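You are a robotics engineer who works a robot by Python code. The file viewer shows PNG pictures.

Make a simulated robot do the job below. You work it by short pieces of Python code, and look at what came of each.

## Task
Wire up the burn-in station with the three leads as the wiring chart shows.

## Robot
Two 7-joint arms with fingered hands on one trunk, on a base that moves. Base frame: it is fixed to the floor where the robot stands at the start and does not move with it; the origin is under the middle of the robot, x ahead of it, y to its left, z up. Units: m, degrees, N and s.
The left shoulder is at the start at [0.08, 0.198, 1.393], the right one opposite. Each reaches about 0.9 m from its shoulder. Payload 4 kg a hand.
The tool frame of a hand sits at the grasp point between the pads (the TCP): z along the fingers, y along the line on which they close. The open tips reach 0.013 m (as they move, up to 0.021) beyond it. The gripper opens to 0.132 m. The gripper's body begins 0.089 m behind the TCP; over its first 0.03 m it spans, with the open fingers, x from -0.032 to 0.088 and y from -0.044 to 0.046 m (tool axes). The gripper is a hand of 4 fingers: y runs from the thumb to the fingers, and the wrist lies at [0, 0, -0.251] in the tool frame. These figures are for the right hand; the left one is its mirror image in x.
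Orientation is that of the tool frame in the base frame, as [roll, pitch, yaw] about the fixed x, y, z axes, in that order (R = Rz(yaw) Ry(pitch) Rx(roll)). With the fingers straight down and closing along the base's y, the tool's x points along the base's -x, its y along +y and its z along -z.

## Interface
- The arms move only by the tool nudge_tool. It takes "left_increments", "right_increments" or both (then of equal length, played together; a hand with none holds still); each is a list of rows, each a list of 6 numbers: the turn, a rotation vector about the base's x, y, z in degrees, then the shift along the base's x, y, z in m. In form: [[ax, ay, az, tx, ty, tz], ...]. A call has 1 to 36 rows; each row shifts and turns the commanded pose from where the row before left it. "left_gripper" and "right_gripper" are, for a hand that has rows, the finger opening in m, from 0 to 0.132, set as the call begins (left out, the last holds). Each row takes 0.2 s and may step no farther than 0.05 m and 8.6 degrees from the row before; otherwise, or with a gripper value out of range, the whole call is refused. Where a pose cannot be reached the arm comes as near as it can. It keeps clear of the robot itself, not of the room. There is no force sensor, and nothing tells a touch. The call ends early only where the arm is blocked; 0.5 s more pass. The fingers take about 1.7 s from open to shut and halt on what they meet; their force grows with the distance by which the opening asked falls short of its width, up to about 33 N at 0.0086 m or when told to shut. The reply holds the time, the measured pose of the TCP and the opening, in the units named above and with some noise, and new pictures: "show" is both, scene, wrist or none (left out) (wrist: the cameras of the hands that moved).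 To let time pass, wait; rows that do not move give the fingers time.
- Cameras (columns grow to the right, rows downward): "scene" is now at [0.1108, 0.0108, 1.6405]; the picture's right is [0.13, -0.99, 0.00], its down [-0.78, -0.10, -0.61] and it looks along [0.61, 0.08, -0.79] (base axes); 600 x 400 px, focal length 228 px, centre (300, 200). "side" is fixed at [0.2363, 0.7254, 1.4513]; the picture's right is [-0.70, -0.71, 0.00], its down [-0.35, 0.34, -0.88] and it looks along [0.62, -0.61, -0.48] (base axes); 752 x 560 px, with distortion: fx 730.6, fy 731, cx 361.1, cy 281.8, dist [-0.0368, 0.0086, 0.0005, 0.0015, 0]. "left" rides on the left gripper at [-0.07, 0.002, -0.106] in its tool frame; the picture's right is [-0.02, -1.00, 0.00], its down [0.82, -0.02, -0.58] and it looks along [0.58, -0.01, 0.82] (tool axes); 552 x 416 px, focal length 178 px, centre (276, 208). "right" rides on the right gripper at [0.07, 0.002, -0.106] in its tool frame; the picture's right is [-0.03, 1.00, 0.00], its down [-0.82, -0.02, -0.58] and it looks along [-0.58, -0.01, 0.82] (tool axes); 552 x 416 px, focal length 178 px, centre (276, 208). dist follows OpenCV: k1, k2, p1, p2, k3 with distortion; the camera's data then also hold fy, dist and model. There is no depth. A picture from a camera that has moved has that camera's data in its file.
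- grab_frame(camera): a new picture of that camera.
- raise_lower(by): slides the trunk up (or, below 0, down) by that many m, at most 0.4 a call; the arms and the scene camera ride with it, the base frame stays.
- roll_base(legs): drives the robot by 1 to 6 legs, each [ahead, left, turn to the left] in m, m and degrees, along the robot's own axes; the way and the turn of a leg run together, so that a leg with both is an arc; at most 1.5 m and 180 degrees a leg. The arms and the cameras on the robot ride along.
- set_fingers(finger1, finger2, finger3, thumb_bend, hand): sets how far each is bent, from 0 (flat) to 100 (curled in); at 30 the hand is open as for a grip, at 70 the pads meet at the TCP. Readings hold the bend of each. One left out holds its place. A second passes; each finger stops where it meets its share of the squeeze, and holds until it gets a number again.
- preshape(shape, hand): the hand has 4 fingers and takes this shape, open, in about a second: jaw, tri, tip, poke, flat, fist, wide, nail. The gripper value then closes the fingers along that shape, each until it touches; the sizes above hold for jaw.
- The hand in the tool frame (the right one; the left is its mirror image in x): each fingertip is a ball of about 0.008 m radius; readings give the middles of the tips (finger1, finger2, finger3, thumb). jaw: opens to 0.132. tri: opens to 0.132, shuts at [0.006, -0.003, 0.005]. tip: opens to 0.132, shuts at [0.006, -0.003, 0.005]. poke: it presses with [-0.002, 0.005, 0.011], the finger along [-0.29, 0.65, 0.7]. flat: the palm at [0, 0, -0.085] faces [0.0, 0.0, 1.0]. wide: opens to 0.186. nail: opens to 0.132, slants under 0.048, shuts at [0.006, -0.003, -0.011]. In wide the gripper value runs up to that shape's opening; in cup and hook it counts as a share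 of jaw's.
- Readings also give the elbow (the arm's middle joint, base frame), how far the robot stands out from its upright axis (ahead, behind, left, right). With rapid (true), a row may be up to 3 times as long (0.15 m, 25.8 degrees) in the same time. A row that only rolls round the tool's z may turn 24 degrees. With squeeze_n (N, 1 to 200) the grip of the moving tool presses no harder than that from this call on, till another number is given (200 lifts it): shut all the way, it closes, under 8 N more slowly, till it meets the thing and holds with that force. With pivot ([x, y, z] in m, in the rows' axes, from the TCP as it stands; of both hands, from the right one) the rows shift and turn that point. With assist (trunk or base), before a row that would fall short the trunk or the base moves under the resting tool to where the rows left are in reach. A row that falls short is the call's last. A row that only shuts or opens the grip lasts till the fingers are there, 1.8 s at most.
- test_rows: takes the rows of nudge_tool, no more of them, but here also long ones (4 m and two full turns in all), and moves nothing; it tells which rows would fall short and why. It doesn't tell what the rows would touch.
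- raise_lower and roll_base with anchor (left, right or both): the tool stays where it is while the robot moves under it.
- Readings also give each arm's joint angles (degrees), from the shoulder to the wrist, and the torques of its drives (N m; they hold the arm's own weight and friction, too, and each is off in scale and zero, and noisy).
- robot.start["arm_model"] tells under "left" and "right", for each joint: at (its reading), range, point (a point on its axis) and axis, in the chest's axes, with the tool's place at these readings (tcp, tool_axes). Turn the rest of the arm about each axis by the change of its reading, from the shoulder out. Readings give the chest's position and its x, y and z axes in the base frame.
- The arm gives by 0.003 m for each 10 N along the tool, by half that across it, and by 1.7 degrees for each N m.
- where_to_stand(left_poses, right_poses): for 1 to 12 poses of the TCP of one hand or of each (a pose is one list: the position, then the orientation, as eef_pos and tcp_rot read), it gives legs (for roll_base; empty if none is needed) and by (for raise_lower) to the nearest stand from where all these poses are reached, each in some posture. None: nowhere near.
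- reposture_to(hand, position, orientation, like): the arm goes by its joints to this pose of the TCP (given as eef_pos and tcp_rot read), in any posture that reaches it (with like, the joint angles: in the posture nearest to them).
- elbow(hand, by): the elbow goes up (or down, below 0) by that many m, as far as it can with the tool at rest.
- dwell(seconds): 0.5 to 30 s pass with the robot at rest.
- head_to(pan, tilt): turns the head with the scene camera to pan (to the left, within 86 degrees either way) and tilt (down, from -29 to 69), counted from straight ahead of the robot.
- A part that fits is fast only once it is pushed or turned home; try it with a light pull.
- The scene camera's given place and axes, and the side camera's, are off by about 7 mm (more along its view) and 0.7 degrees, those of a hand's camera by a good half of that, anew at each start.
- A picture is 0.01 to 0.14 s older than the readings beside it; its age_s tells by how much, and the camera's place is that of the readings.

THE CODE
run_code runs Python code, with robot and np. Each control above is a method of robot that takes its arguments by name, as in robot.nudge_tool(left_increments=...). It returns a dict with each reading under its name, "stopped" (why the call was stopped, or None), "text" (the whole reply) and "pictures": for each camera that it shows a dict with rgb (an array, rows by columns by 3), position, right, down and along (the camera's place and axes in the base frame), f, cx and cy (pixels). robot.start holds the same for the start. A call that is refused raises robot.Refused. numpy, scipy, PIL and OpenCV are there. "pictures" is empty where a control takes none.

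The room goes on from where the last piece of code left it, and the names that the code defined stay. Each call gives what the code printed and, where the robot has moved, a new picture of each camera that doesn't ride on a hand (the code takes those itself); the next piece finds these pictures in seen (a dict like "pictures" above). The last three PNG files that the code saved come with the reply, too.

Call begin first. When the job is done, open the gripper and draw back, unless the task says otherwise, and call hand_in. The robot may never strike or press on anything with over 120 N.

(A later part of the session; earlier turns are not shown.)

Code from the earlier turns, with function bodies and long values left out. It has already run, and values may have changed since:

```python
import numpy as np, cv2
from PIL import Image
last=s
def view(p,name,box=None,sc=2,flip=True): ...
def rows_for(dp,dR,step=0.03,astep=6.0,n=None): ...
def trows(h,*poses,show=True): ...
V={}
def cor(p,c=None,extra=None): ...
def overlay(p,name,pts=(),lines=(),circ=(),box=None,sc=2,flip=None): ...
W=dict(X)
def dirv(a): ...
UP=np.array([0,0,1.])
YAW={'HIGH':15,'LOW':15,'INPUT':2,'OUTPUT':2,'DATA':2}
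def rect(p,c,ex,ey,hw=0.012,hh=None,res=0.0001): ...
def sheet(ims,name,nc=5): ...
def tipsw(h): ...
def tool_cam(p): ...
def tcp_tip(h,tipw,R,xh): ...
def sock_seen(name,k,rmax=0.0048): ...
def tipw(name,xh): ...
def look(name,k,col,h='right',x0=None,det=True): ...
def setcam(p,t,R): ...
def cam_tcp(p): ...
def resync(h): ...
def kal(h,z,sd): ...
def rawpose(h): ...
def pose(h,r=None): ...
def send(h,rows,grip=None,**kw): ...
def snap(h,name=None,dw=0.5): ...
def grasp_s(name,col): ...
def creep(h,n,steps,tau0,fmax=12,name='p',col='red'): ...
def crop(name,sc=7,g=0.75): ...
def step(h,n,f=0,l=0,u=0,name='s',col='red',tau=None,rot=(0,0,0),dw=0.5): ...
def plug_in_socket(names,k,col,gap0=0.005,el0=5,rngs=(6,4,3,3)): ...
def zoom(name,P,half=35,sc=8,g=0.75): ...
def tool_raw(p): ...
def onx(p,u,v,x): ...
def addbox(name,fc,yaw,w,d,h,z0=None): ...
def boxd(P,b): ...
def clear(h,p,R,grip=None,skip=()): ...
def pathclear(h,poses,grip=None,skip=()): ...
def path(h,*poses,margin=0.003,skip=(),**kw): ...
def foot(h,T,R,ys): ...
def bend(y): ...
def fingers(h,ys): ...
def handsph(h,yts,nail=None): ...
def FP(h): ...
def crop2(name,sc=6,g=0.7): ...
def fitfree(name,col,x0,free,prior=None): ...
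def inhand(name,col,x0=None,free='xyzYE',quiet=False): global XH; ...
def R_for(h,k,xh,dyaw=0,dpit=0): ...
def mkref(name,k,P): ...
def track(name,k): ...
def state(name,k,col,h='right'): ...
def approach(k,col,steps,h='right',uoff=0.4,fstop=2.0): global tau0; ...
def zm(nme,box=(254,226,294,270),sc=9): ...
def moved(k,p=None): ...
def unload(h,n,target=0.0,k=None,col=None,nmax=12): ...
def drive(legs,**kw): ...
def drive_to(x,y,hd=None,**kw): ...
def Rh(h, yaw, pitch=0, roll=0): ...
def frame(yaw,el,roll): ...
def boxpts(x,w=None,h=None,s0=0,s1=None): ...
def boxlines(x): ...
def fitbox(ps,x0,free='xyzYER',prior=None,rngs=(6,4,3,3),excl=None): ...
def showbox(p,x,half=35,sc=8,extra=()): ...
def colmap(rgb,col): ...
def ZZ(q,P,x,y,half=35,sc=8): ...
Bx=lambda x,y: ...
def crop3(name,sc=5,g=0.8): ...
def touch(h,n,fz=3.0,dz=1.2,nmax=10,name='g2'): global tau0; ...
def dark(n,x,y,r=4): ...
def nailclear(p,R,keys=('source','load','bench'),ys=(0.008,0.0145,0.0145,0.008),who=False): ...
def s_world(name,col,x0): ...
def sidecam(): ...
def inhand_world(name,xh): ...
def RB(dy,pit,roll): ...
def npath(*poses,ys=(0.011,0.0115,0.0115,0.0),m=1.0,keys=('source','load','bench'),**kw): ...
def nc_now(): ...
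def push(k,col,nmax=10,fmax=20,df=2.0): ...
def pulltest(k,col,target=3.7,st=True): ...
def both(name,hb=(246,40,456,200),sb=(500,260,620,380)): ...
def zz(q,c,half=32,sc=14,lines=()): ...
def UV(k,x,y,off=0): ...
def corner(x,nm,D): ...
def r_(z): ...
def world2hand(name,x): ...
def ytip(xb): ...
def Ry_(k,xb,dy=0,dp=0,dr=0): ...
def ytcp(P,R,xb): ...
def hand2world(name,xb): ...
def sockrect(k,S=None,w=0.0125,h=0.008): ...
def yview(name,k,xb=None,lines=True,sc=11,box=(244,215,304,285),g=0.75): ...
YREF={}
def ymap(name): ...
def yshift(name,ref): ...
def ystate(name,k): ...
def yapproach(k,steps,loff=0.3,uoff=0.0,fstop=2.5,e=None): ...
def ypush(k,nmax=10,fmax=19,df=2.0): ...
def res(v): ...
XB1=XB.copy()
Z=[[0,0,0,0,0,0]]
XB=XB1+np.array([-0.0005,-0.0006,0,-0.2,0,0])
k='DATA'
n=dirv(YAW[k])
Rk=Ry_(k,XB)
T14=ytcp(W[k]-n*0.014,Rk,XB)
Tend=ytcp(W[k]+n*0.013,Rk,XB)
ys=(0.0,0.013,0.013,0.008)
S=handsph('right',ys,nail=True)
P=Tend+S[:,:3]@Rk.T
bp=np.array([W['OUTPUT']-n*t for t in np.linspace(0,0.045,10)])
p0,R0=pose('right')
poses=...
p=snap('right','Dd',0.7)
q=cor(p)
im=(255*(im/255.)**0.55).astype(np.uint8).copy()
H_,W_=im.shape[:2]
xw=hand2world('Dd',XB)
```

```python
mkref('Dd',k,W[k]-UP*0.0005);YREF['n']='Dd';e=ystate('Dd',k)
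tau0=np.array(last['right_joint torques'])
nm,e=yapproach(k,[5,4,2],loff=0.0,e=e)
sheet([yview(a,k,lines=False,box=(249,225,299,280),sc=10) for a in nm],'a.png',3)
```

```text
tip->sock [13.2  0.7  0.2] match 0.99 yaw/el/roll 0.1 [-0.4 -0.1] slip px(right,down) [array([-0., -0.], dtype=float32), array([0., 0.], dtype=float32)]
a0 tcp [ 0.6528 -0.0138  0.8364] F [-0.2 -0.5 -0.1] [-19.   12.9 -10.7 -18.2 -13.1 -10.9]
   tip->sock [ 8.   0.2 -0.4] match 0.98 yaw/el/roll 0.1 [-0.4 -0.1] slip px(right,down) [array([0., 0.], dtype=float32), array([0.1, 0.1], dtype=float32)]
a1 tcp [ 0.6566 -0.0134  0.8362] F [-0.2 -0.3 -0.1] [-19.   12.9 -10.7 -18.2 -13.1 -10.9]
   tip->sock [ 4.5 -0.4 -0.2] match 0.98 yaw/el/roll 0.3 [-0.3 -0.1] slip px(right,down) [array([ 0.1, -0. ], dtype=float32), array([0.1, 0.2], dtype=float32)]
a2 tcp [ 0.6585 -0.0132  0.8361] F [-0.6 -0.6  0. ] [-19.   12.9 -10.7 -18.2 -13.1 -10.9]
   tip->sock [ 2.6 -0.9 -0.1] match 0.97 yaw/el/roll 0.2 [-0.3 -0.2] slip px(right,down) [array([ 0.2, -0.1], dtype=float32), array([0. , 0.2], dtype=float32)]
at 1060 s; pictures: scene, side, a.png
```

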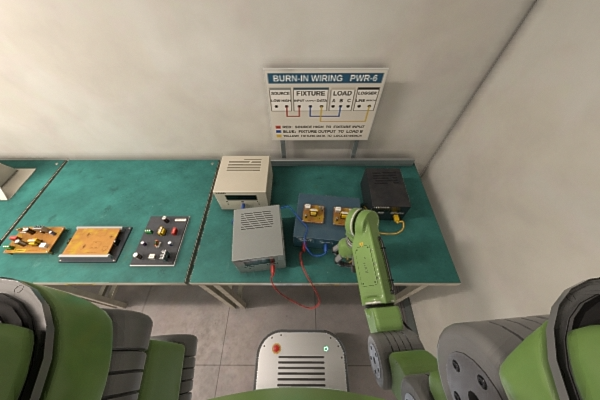

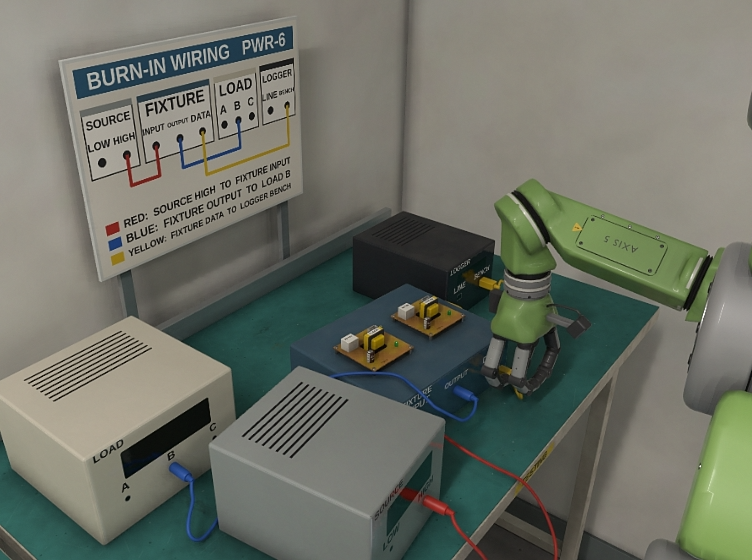

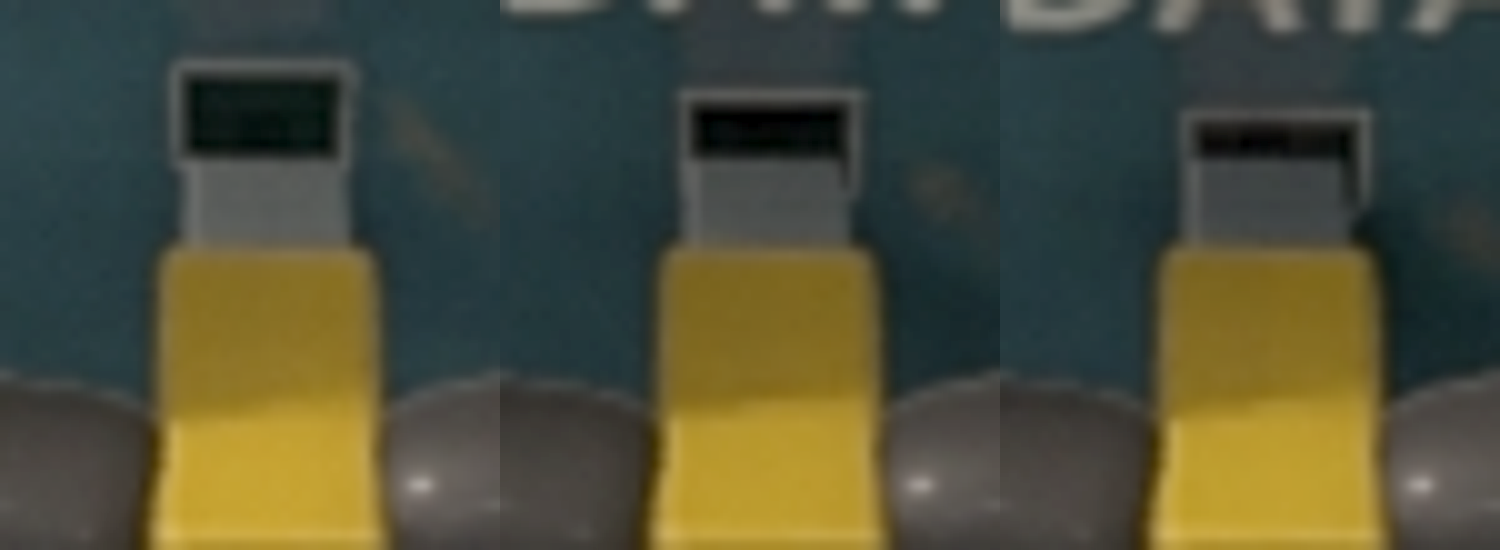

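```python
nm,e=yapproach(k,[0.6,0.6,0.8],loff=0.0,e=e)
sheet([yview(a,k,lines=False,box=(249,225,299,280),sc=10) for a in nm],'a.png',3)
```

```text
a0 tcp [ 0.6595 -0.0137  0.8359] F [-0.6 -0.3 -0.1] [-19.   12.9 -10.7 -18.2 -13.1 -10.9]
   tip->sock [ 1.8 -0.3  0. ] match 0.98 yaw/el/roll 0.2 [-0.3 -0.1] slip px(right,down) [array([ 0.3, -0.2], dtype=float32), array([0. , 0.2], dtype=float32)]
a1 tcp [ 0.66   -0.0138  0.8356] F [-0.8 -0.4 -0.1] [-19.   12.9 -10.7 -18.2 -13.1 -10.9]
   tip->sock [2.  0.  0.3] match 0.98 yaw/el/roll 0.2 [-0.3 -0.1] slip px(right,down) [array([ 0.2, -0.1], dtype=float32), array([0. , 0.2], dtype=float32)]
a2 tcp [ 0.6611 -0.0143  0.8355] F [-1.5 -1.1  0.1] [-19.   12.9 -10.7 -18.2 -13.1 -10.9]
   tip->sock [1.1 0.  0.5] match 0.98 yaw/el/roll 0.1 [-0.4 -0.2] slip px(right,down) [array([ 0.3, -0.1], dtype=float32), array([-0. ,  0.3], dtype=float32)]
at 1063 s; pictures: scene, side, a.png
```

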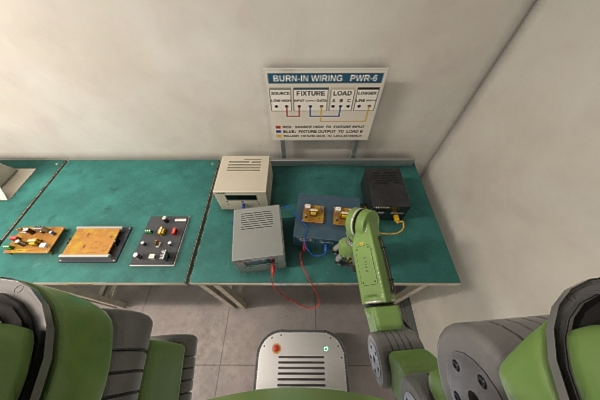

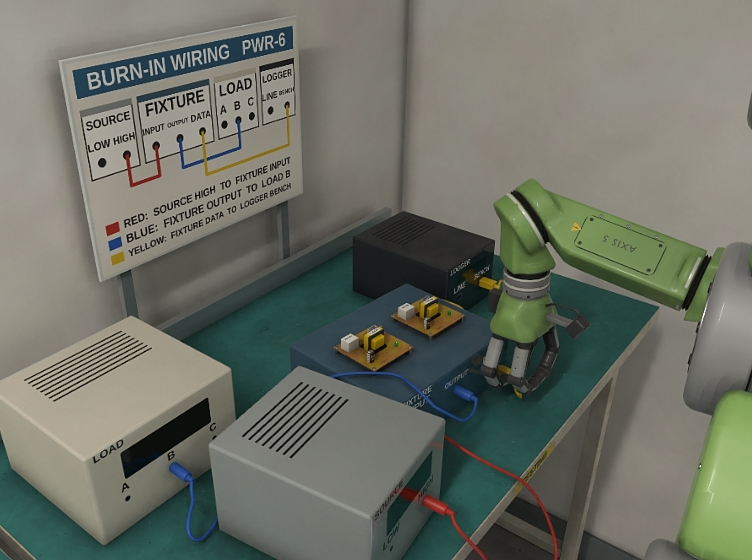

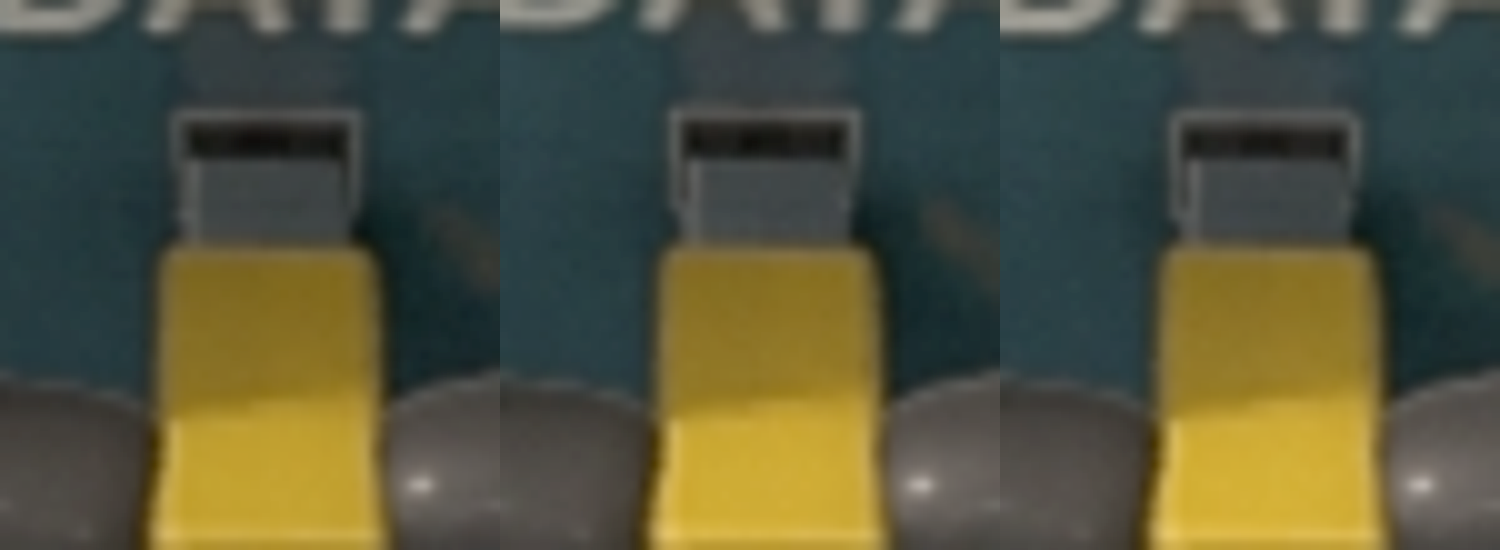

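```python
nm,e=yapproach(k,[1,1,1.2,1.2,1.2,1.2],loff=0.2,e=e,fstop=3.5)
sheet([yview(a,k,lines=False,box=(249,225,299,280),sc=10) for a in nm],'a.png',3)
```

```text
a0 tcp [ 0.662  -0.0137  0.8357] F [-0.7  0.2 -0. ] [-19.   12.9 -10.7 -18.2 -13.1 -10.9]
   tip->sock [-0.2  0.   0.4] match 0.97 yaw/el/roll 0.1 [-0.5 -0.1] slip px(right,down) [array([ 0.3, -0.2], dtype=float32), array([-0. ,  0.2], dtype=float32)]
a1 tcp [ 0.6628 -0.0135  0.8357] F [-0.6 -0.   1.2] [-19.   12.9 -10.7 -18.2 -13.1 -10.9]
   tip->sock [-1.5  0.   0.2] match 0.98 yaw/el/roll 0.2 [-0.2 -0.1] slip px(right,down) [array([ 0.3, -0.3], dtype=float32), array([0.1, 0.3], dtype=float32)]
a2 tcp [ 0.6638 -0.0136  0.8359] F [-2.5 -0.3  0.9] [-19.   12.9 -10.7 -18.2 -13.1 -10.9]
   tip->sock [-2.4 -0.   0. ] match 0.98 yaw/el/roll 0.2 [-0.2 -0.1] slip px(right,down) [array([ 0.3, -0.3], dtype=float32), array([0. , 0.4], dtype=float32)]
a3 tcp [ 0.6646 -0.0133  0.8357] F [-3.5 -0.3  0.4] [-19.   12.9 -10.7 -18.2 -13.1 -10.9]
   tip->sock [-3.1  0.1  0.3] match 0.97 yaw/el/roll 0.2 [-0.3  0. ] slip px(right,down) [array([ 0.3, -0.3], dtype=float32), array([0. , 0.4], dtype=float32)]
at 1067 s; pictures: scene, side, a.png
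```

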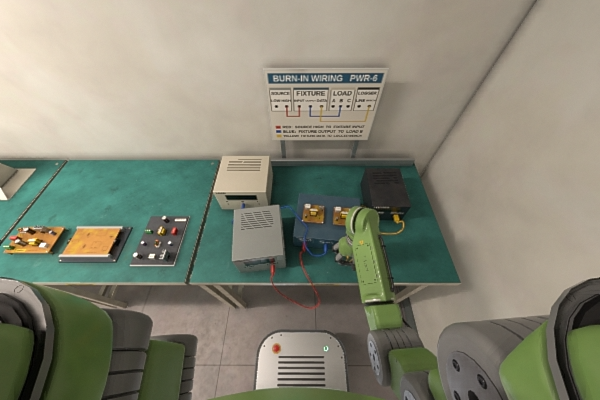

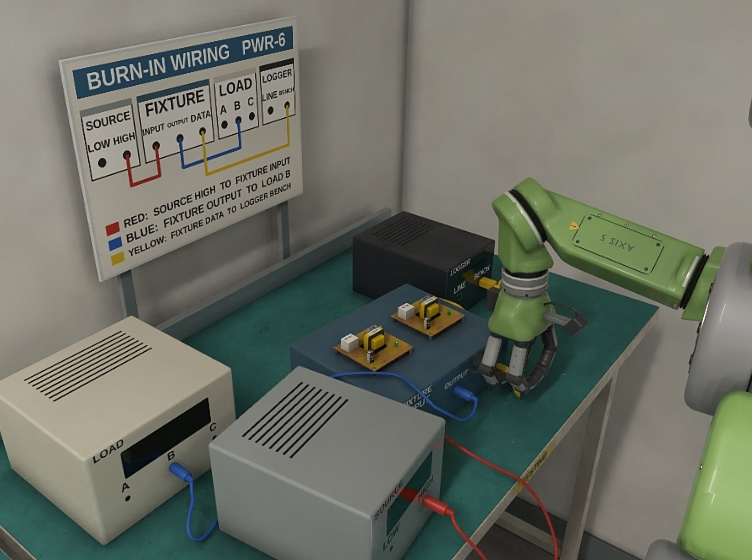

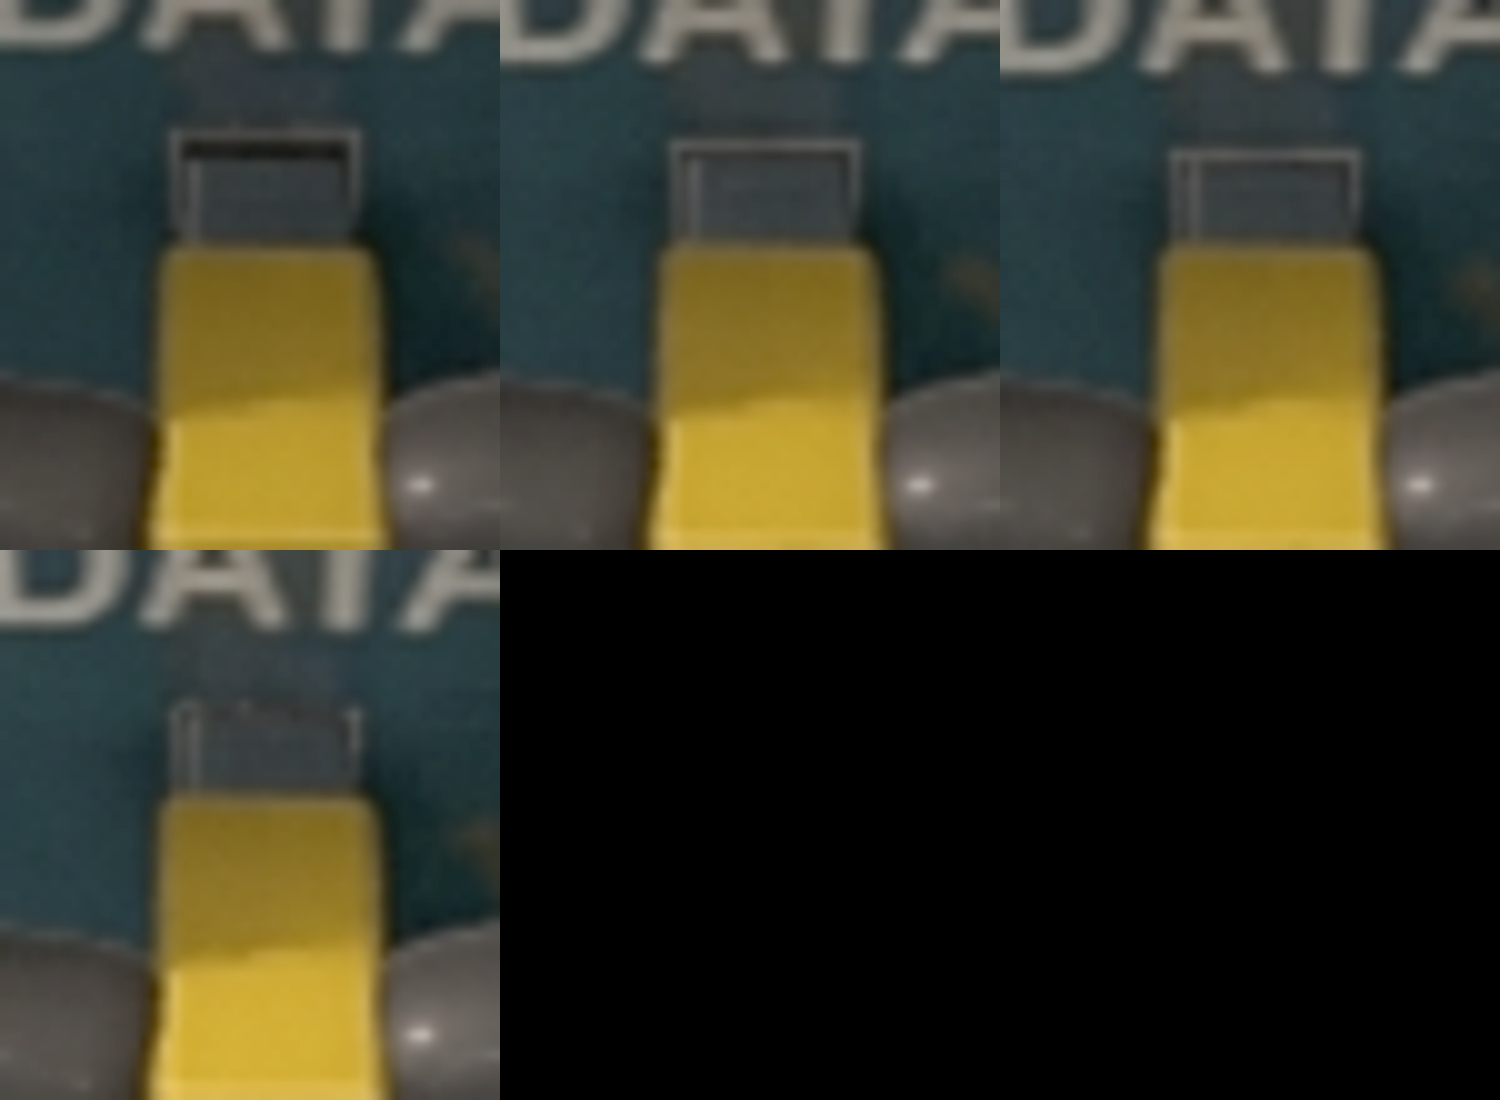

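```python
nm=ypush(k,nmax=6,fmax=7.5,df=1.5)
sheet([yview(a,k,lines=False,box=(249,225,299,280),sc=10) for a in nm],'a.png',3)
```

```text
p0 tcp [ 0.665  -0.0133  0.8362] F [-4.2 -0.4  0.1] [-19.   12.9 -10.7 -18.1 -12.2 -11.6]
   tip->sock [-3.5 -0.1 -0.1] match 0.98 yaw/el/roll 0.2 [-0.4 -0. ] slip px(right,down) [array([ 0.3, -0.2], dtype=float32), array([0.1, 0.4], dtype=float32)]
p1 tcp [ 0.6673 -0.0139  0.8365] F [-4.5  0.2  0.8] [-19.   12.9 -10.7 -18.1 -12.2 -11.6]
   tip->sock [-5.1  0.5 -0.6] match 0.97 yaw/el/roll 0.2 [-0.2 -0.1] slip px(right,down) [array([-0.1, -0.3], dtype=float32), array([-0.2,  0.5], dtype=float32)]
p2 tcp [ 0.6685 -0.0139  0.836 ] F [-4.3 -0.1  0.6] [-19.   12.9 -10.7 -18.1 -12.2 -11.6]
   tip->sock [-5.9  0.4 -0.1] match 0.96 yaw/el/roll 0.2 [-0.2 -0.1] slip px(right,down) [array([ 0.1, -0.3], dtype=float32), array([-0.2,  0.5], dtype=float32)]
p3 tcp [ 0.6689 -0.0137  0.8359] F [-6.7  0.8  0.7] [-19.   12.9 -10.7 -18.1 -12.2 -11.6]
   tip->sock [-6.8  0.6  0.1] match 0.97 yaw/el/roll 0.2 [-0.4  0. ] slip px(right,down) [array([-0.3, -0.3], dtype=float32), array([-0.4,  0.5], dtype=float32)]
p4 tcp [ 0.6696 -0.0135  0.8359] F [-9.  -0.8  1. ] [-19.   12.9 -10.7 -18.1 -12.2 -11.6]
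   tip->sock [-7.3  0.4  0.2] match 0.96 yaw/el/roll 0.2 [-0.4 -0.1] slip px(right,down) [array([-0. , -0.4], dtype=float32), array([-0.2,  0.5], dtype=float32)]
at 1072 s; pictures: scene, side, a.png
```

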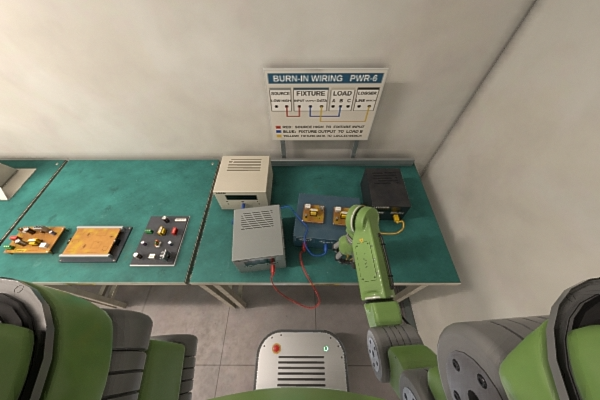

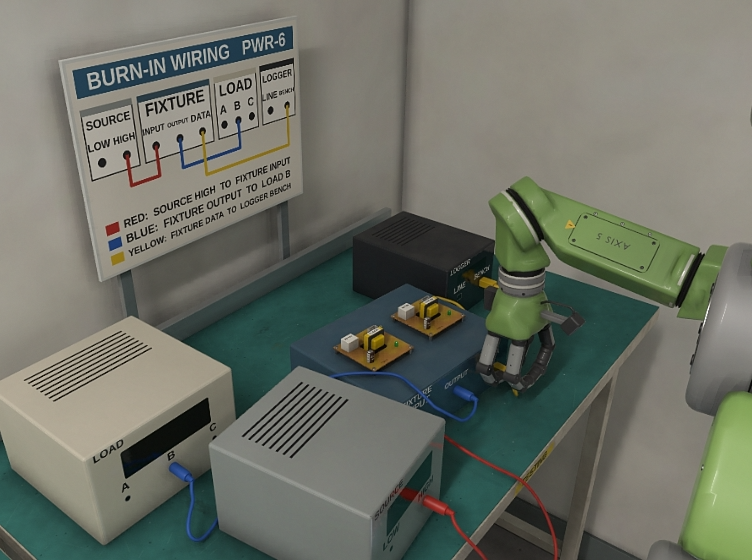

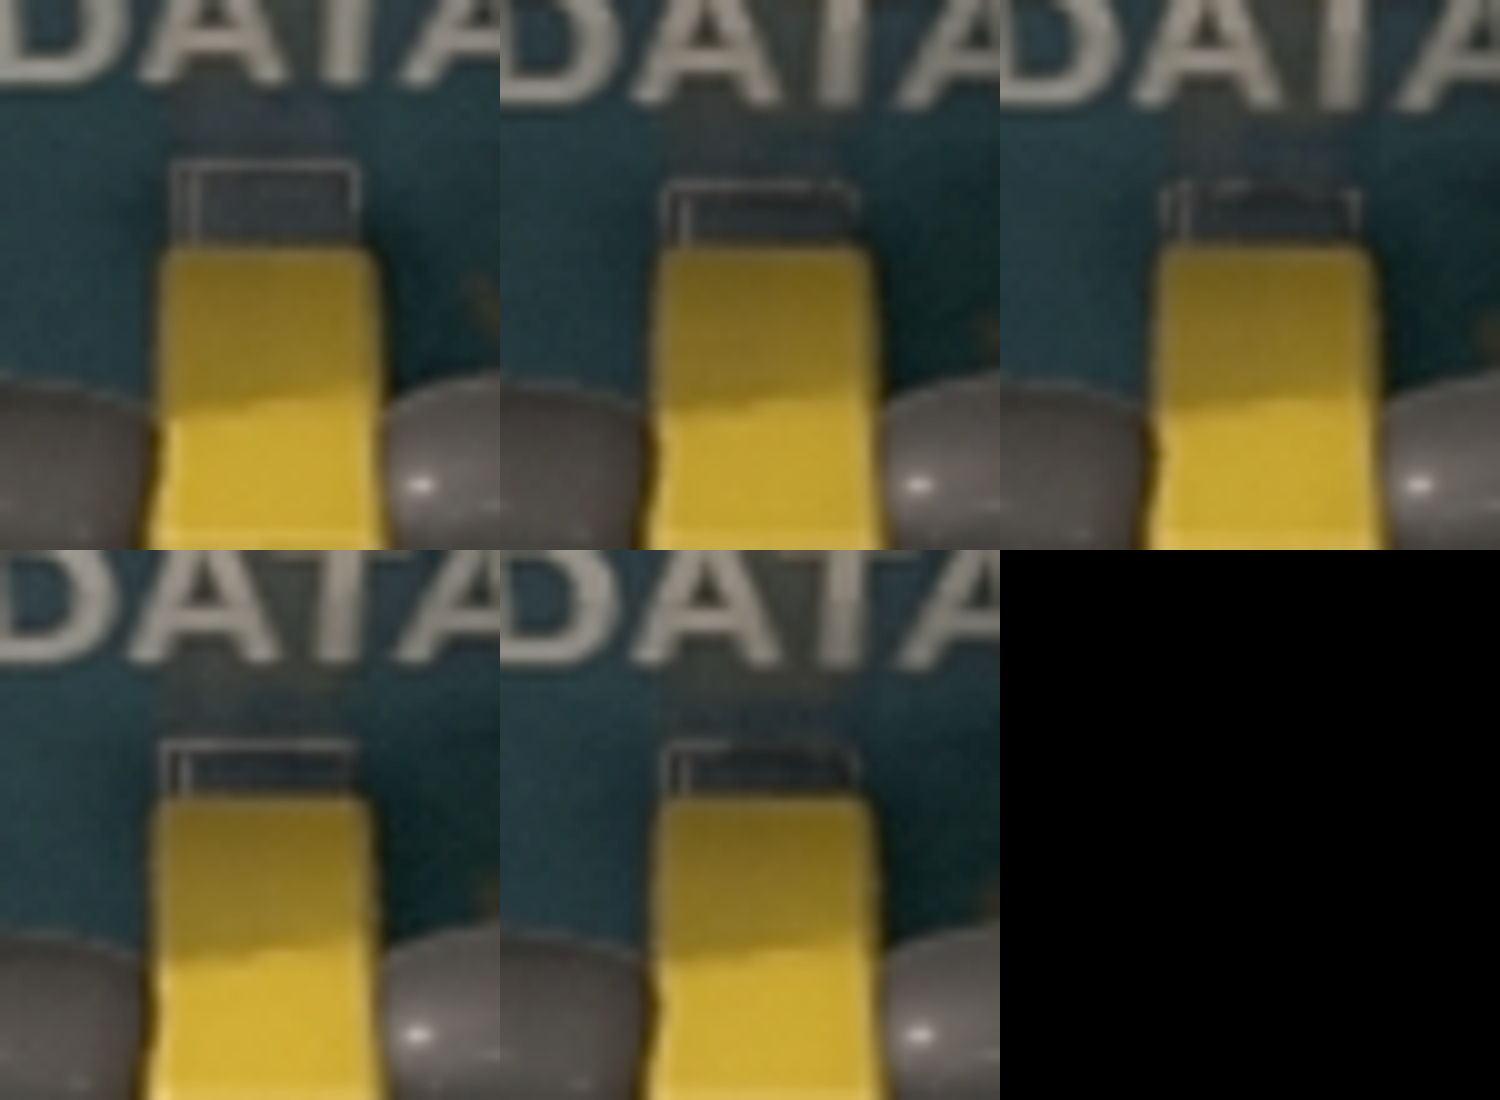

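```python
nm=ypush(k,nmax=6,fmax=13.0,df=1.7)
sheet([yview(a,k,lines=False,box=(249,225,299,280),sc=10) for a in nm],'a.png',3)
```

```text
p0 tcp [ 0.6703 -0.0137  0.8355] F [-12.    0.2   1.2] [-19.   12.9 -10.7 -18.1 -12.2 -11.6]
   tip->sock [-8.2  0.6  0.6] match 0.96 yaw/el/roll 0.2 [-0.5 -0.1] slip px(right,down) [array([-0.3, -0.4], dtype=float32), array([-0.4,  0.7], dtype=float32)]
p1 tcp [ 0.6713 -0.0132  0.8359] F [-14.9  -0.5   1.6] [-19.   12.9 -10.7 -18.1 -12.2 -11.6]
   tip->sock [-8.8  0.5  0. ] match 0.96 yaw/el/roll 0.0 [-0.3 -0.2] slip px(right,down) [array([-0.4, -0.4], dtype=float32), array([-0.4,  1. ], dtype=float32)]
at 1074 s; pictures: scene, side, a.png
```

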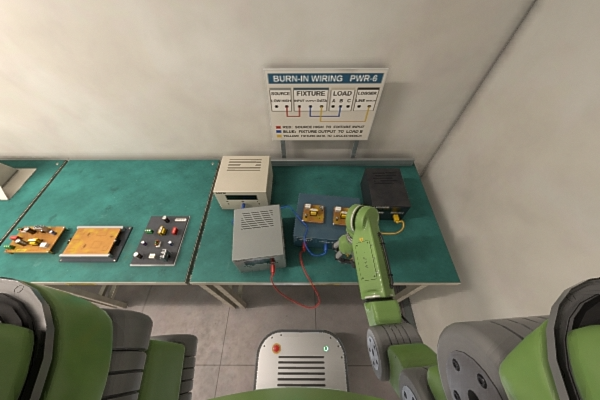

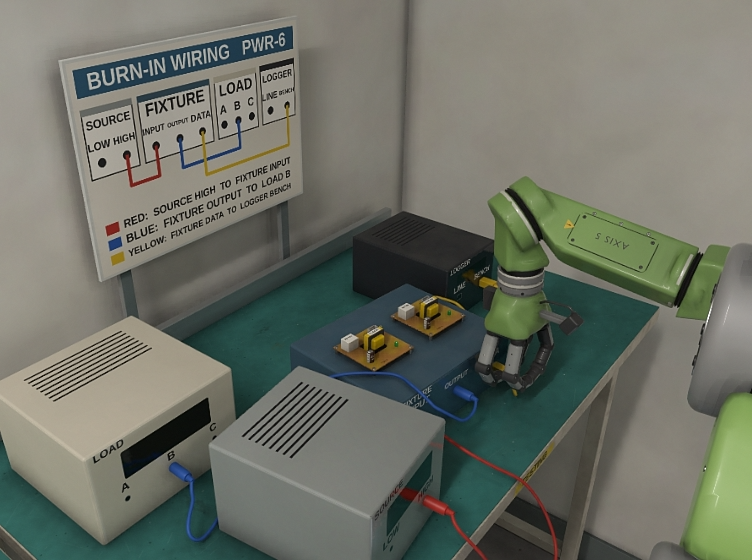

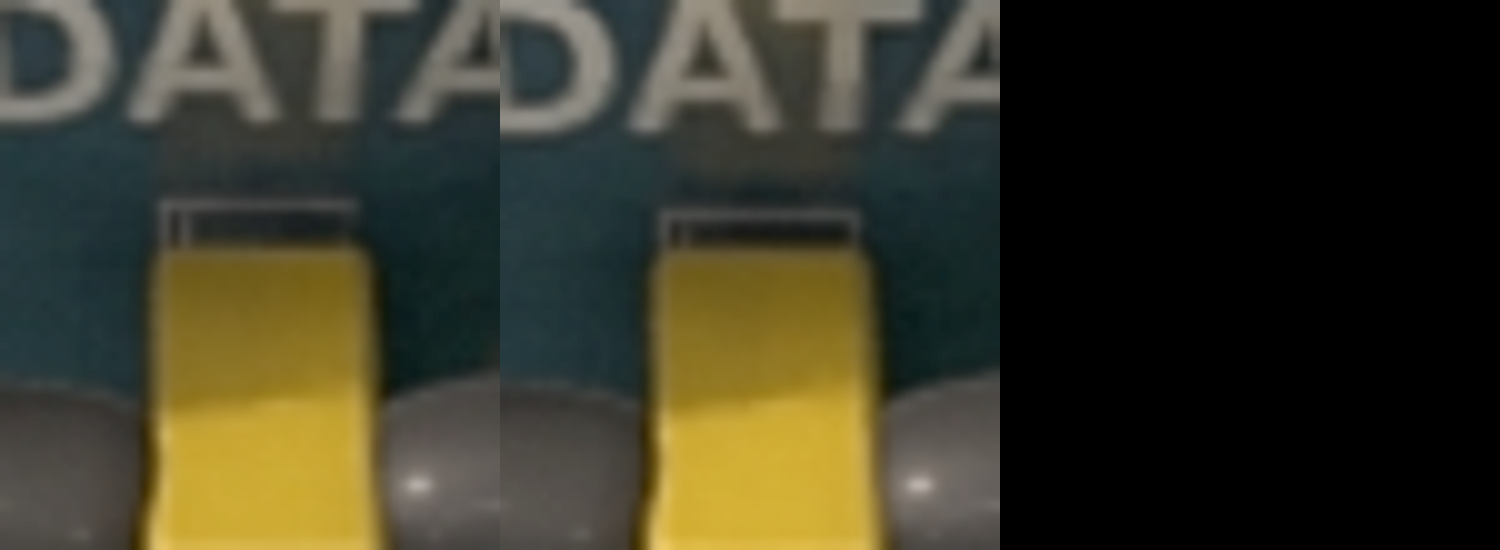

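```python
nm=[];e=np.array([-8.8,0.5,0])
for i in range(3):
    Fl=step('right',n,1.3,0.15,0.1,f'q{i}',col=None);e=ystate(f'q{i}',k);nm.append(f'q{i}')
    if abs(Fl[0])>18 or e[0]<-12: break
sheet([yview(a,k,lines=False,box=(249,225,299,280),sc=10) for a in nm],'a.png',3)
```

```text
q0 tcp [ 0.673  -0.013   0.8358] F [-10.4  -1.1  -0. ] [-19.   12.9 -10.7 -18.1 -12.2 -11.6]
   tip->sock [-12.4   0.1   0.1] match 0.97 yaw/el/roll 0.0 [-0.3 -0.1] slip px(right,down) [array([-0.2,  0.2], dtype=float32), array([-0. ,  1.2], dtype=float32)]
at 1075 s; pictures: scene, side, a.png
```

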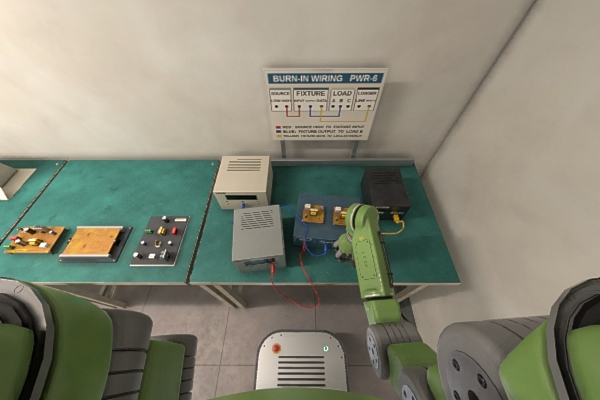

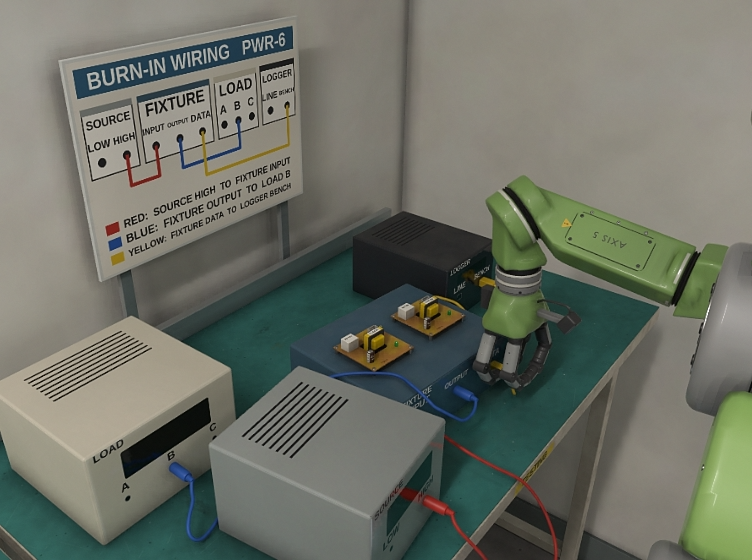

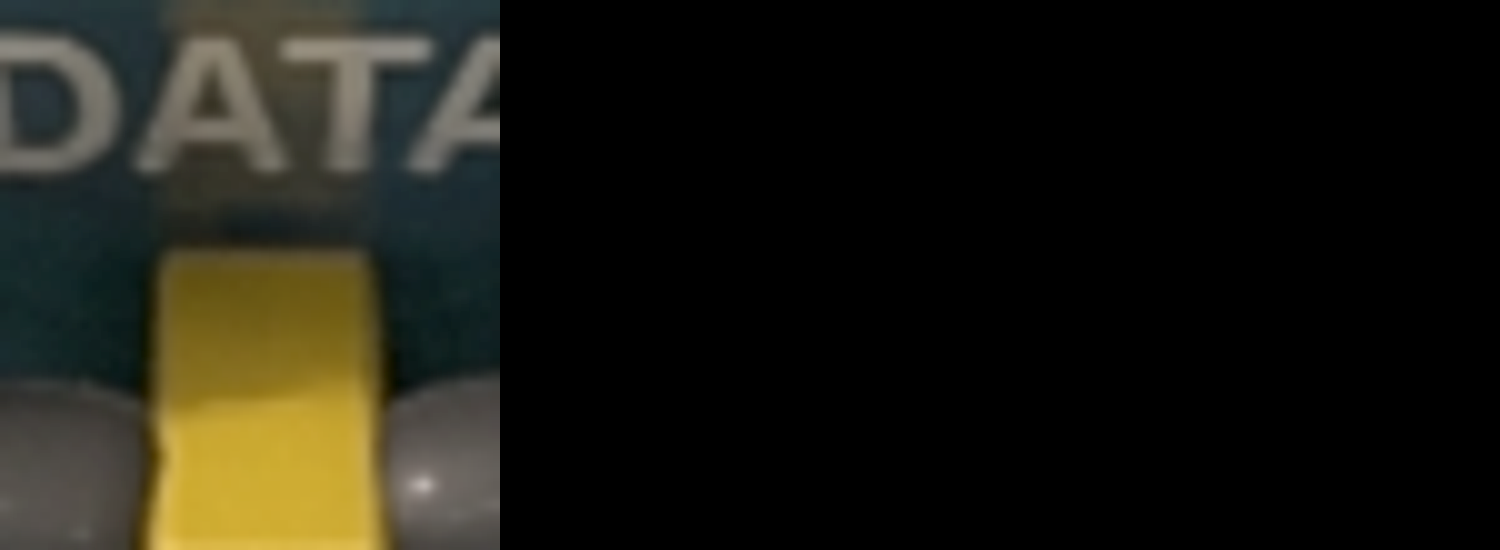

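```python
nm=[]
for i in range(4):
    Fl=step('right',n,1.1,0,0.1,f'q{i+1}',col=None);e=ystate(f'q{i+1}',k);nm.append(f'q{i+1}')
    if abs(Fl[0])>14.5: break
sheet([yview(a,k,lines=False,box=(249,225,299,280),sc=10) for a in nm],'a.png',3)
```

```text
q1 tcp [ 0.6745 -0.0135  0.8358] F [-11.6  -0.1   0.8] [-19.   12.9 -10.7 -18.1 -12.2 -11.6]
   tip->sock [-13.6   0.4   0.2] match 0.96 yaw/el/roll 0.1 [-0.3 -0.1] slip px(right,down) [array([-0.5, -0.1], dtype=float32), array([-0.2,  1.1], dtype=float32)]
q2 tcp [ 0.6751 -0.0138  0.836 ] F [-13.1   1.   -0.3] [-19.   12.9 -10.7 -18.1 -12.2 -11.6]
   tip->sock [-13.6   0.3  -0. ] match 0.96 yaw/el/roll 0.1 [-0.4  0. ] slip px(right,down) [array([-0.6, -0.1], dtype=float32), array([-0.3,  1.3], dtype=float32)]
q3 tcp [ 0.6755 -0.0139  0.8361] F [-15.7   0.7   1.6] [-19.   12.9 -10.7 -18.1 -12.2 -11.6]
   tip->sock [-13.5   0.5  -0.2] match 0.96 yaw/el/roll 0.1 [-0.2 -0.1] slip px(right,down) [array([-0.6, -0.2], dtype=float32), array([-0.3,  1.4], dtype=float32)]
at 1078 s; pictures: scene, side, a.png
```

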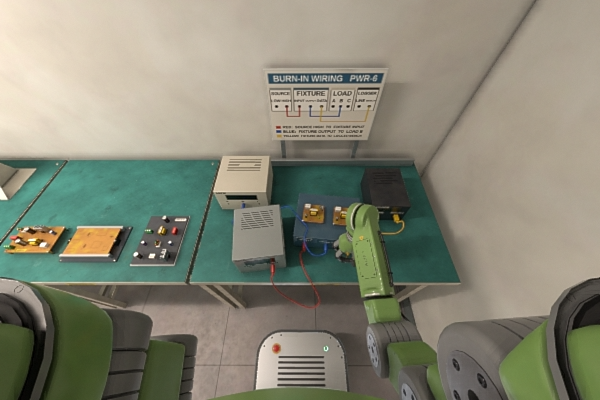

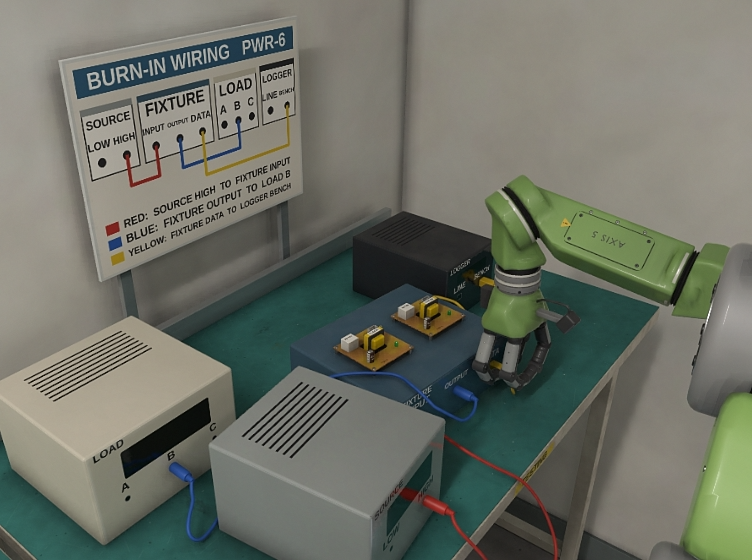

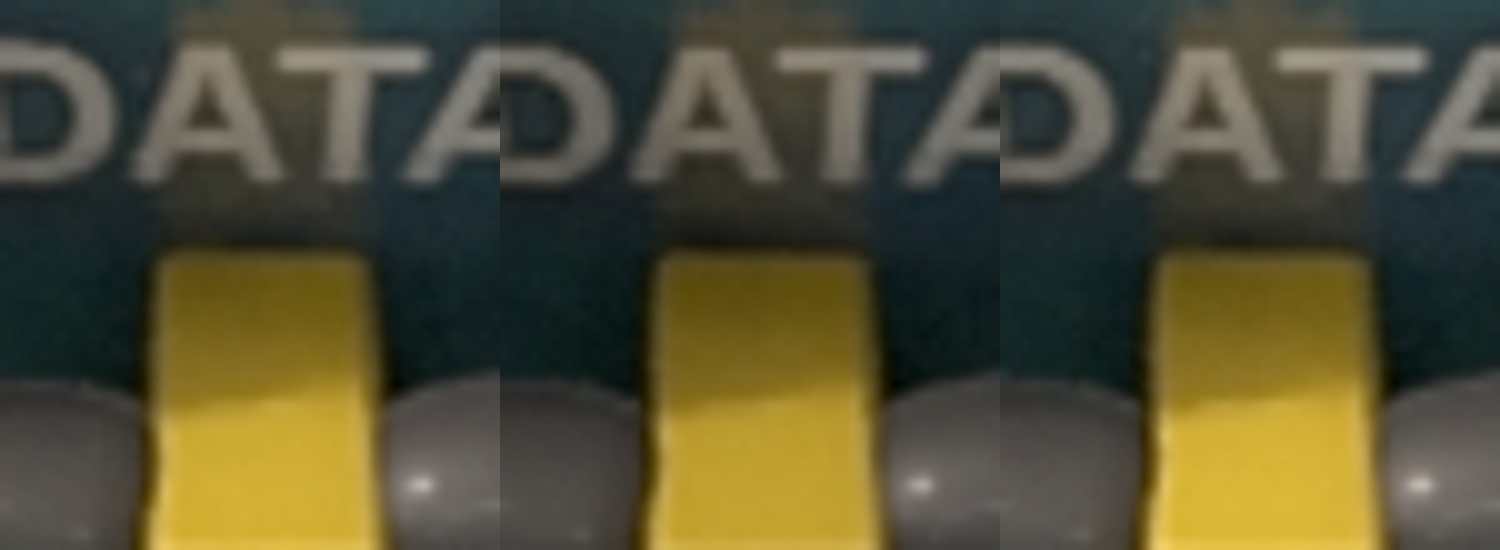

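```python
pulltest(k,None,st=False)
e=ystate('ul',k)
sheet([yview(a,k,lines=False,box=(249,225,299,280),sc=10) for a in ['q3','ul']],'a.png',2)
```

```text
ul tcp [ 0.6739 -0.0136  0.8356] F [-9.7 -1.1  0.7] [-19.   12.9 -10.7 -18.1 -12.2 -11.6]
ul tcp [ 0.6755 -0.0139  0.8352] F [-3.6 -0.3  0.5] [-19.   12.9 -10.7 -18.1 -12.2 -11.6]
ul tcp [ 0.6745 -0.0138  0.8352] F [ 1.8 -2.   0.3] [-19.   12.9 -10.7 -17.3 -13.4 -11.1]
ul tcp [ 0.6745 -0.0138  0.8353] F [ 1.8 -0.8  0.1] [-19.   12.9 -10.7 -17.3 -13.4 -11.1]
ul tcp [ 0.6736 -0.0136  0.8359] F [ 3.7 -2.1 -0.5] [-19.   12.9 -10.7 -17.3 -13.4 -11.1]
   tip->sock [-13.2  -0.1  -0.2] match 0.97 yaw/el/roll -0.0 [ 0.1 -0.1] slip px(right,down) [array([ 0.1, -0.7], dtype=float32), array([0.1, 0.5], dtype=float32)]
at 1083 s; pictures: scene, side, a.png
```

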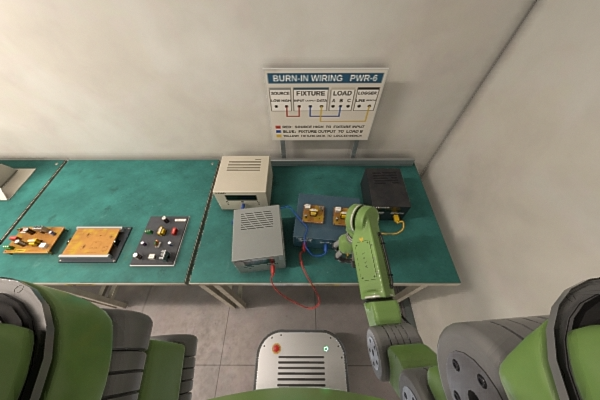

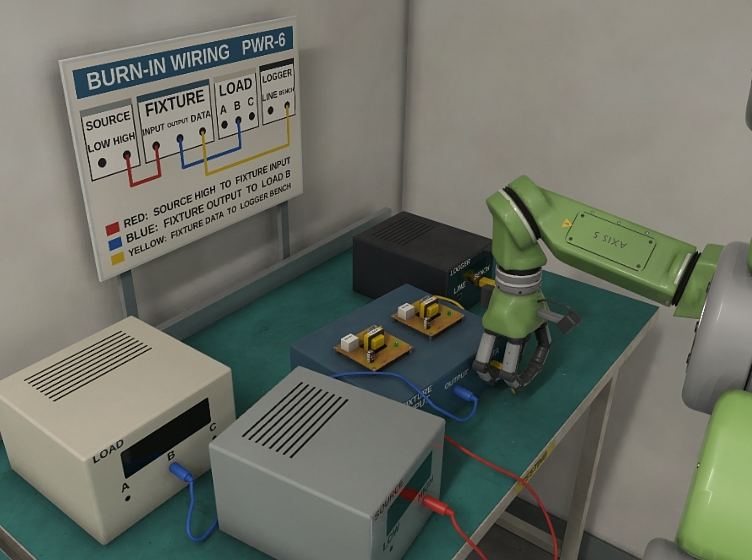

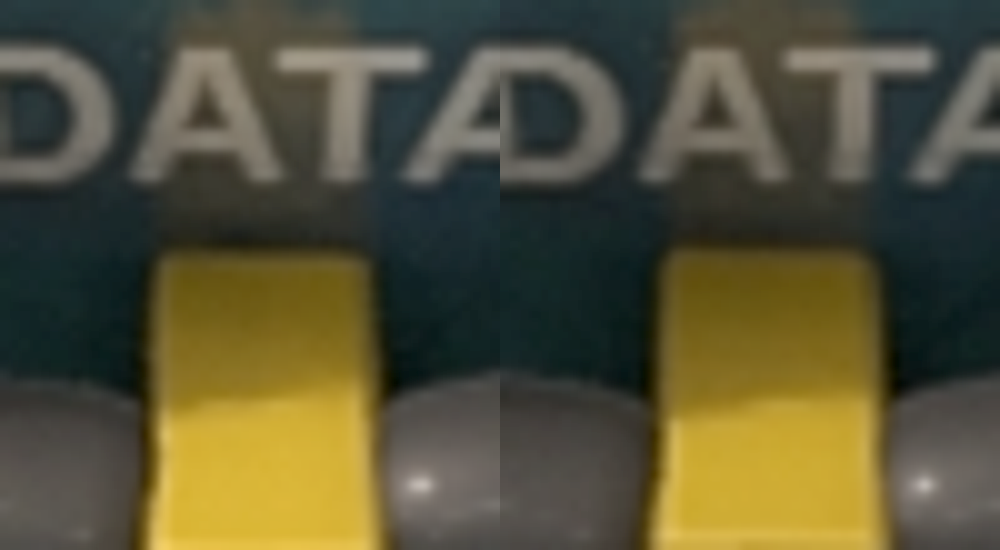

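```python
step('right',n,3,0,0.2,'r0',col=None);ystate('r0',k)
send('right',Z*5,grip=0.03)
p=snap('right','r1',0.6);view(p,'a.png');print(last['right_fingertips'],pose('right')[0])
print(nailclear(*pose('right'),('fixture','boards'),(0.023,0.023,0.023,0.023)))
```

```text
r0 tcp [ 0.6752 -0.0135  0.8363] F [-3.2 -1.4  1.8] [-19.   12.9 -10.7 -17.3 -13.4 -11.1]
   tip->sock [-13.2   0.1  -0.6] match 0.96 yaw/el/roll 0.0 [-0.  -0.1] slip px(right,down) [array([-0.2, -0.8], dtype=float32), array([0.1, 0.6], dtype=float32)]
[[0.0184, 0.0228, -0.0109], [-0.0183, 0.0228, -0.0113], [-0.0182, -0.0227, -0.0109], [0.0189, -0.0231, -0.0114]] [ 0.6749 -0.0131  0.8364]
{'fixture': 7.1, 'boards': 32.1}
at 1086 s; pictures: scene, side, a.png
```

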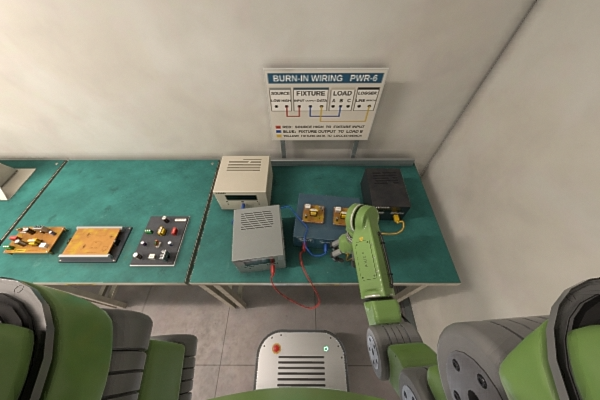

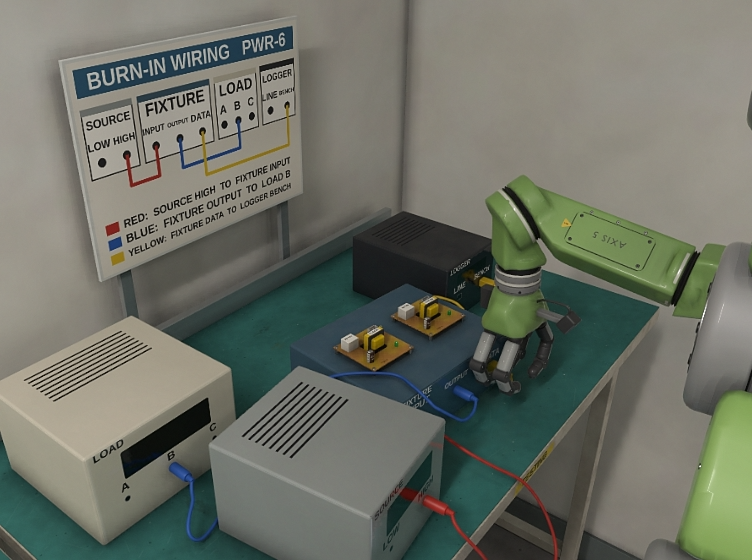

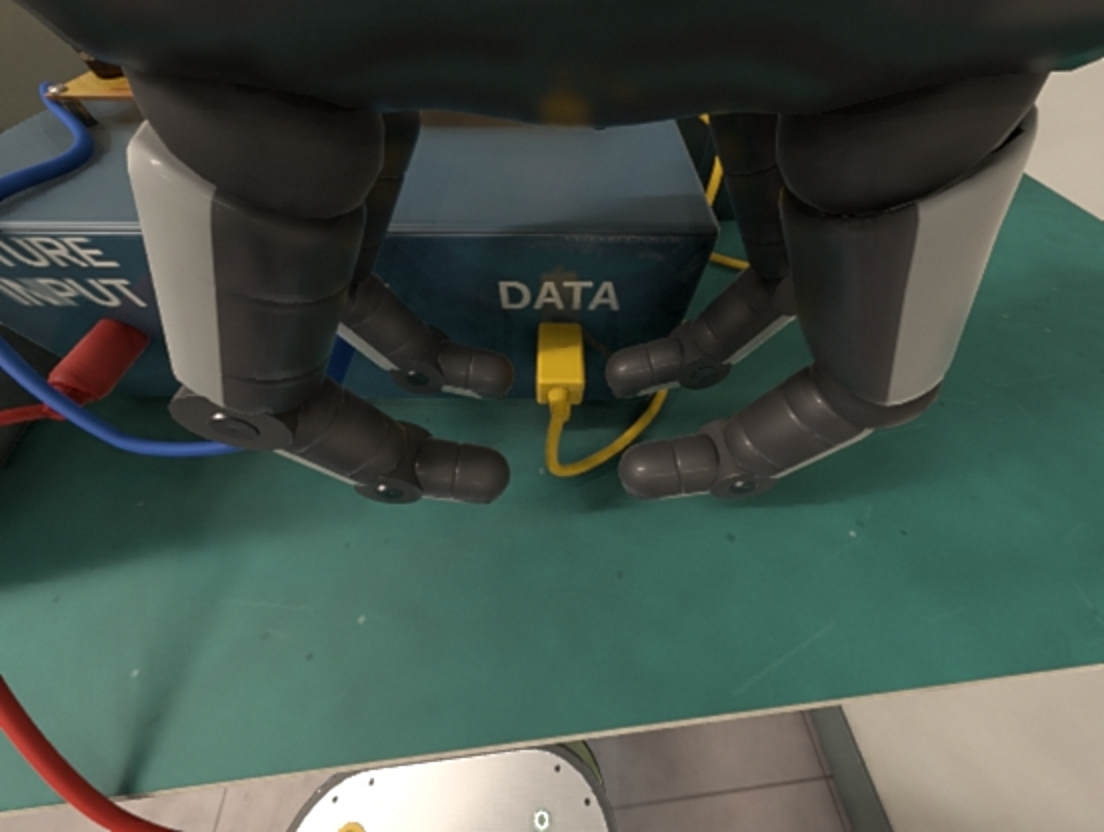

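```python
send('right',rows_for(UP*0.03-n*0.007,(0,0,0),step=0.005))
p=snap('right','r2',0.5);view(p,'a.png')
send('right',rows_for(UP*0.045-n*0.02,(0,0,0),step=0.008))
p=snap('right','r3',0.5);view(p,'b.png');print(pose('right')[0])
```

```text
[ 0.6471 -0.0137  0.9112]
at 1091 s; pictures: scene, side, a.png, b.png
```

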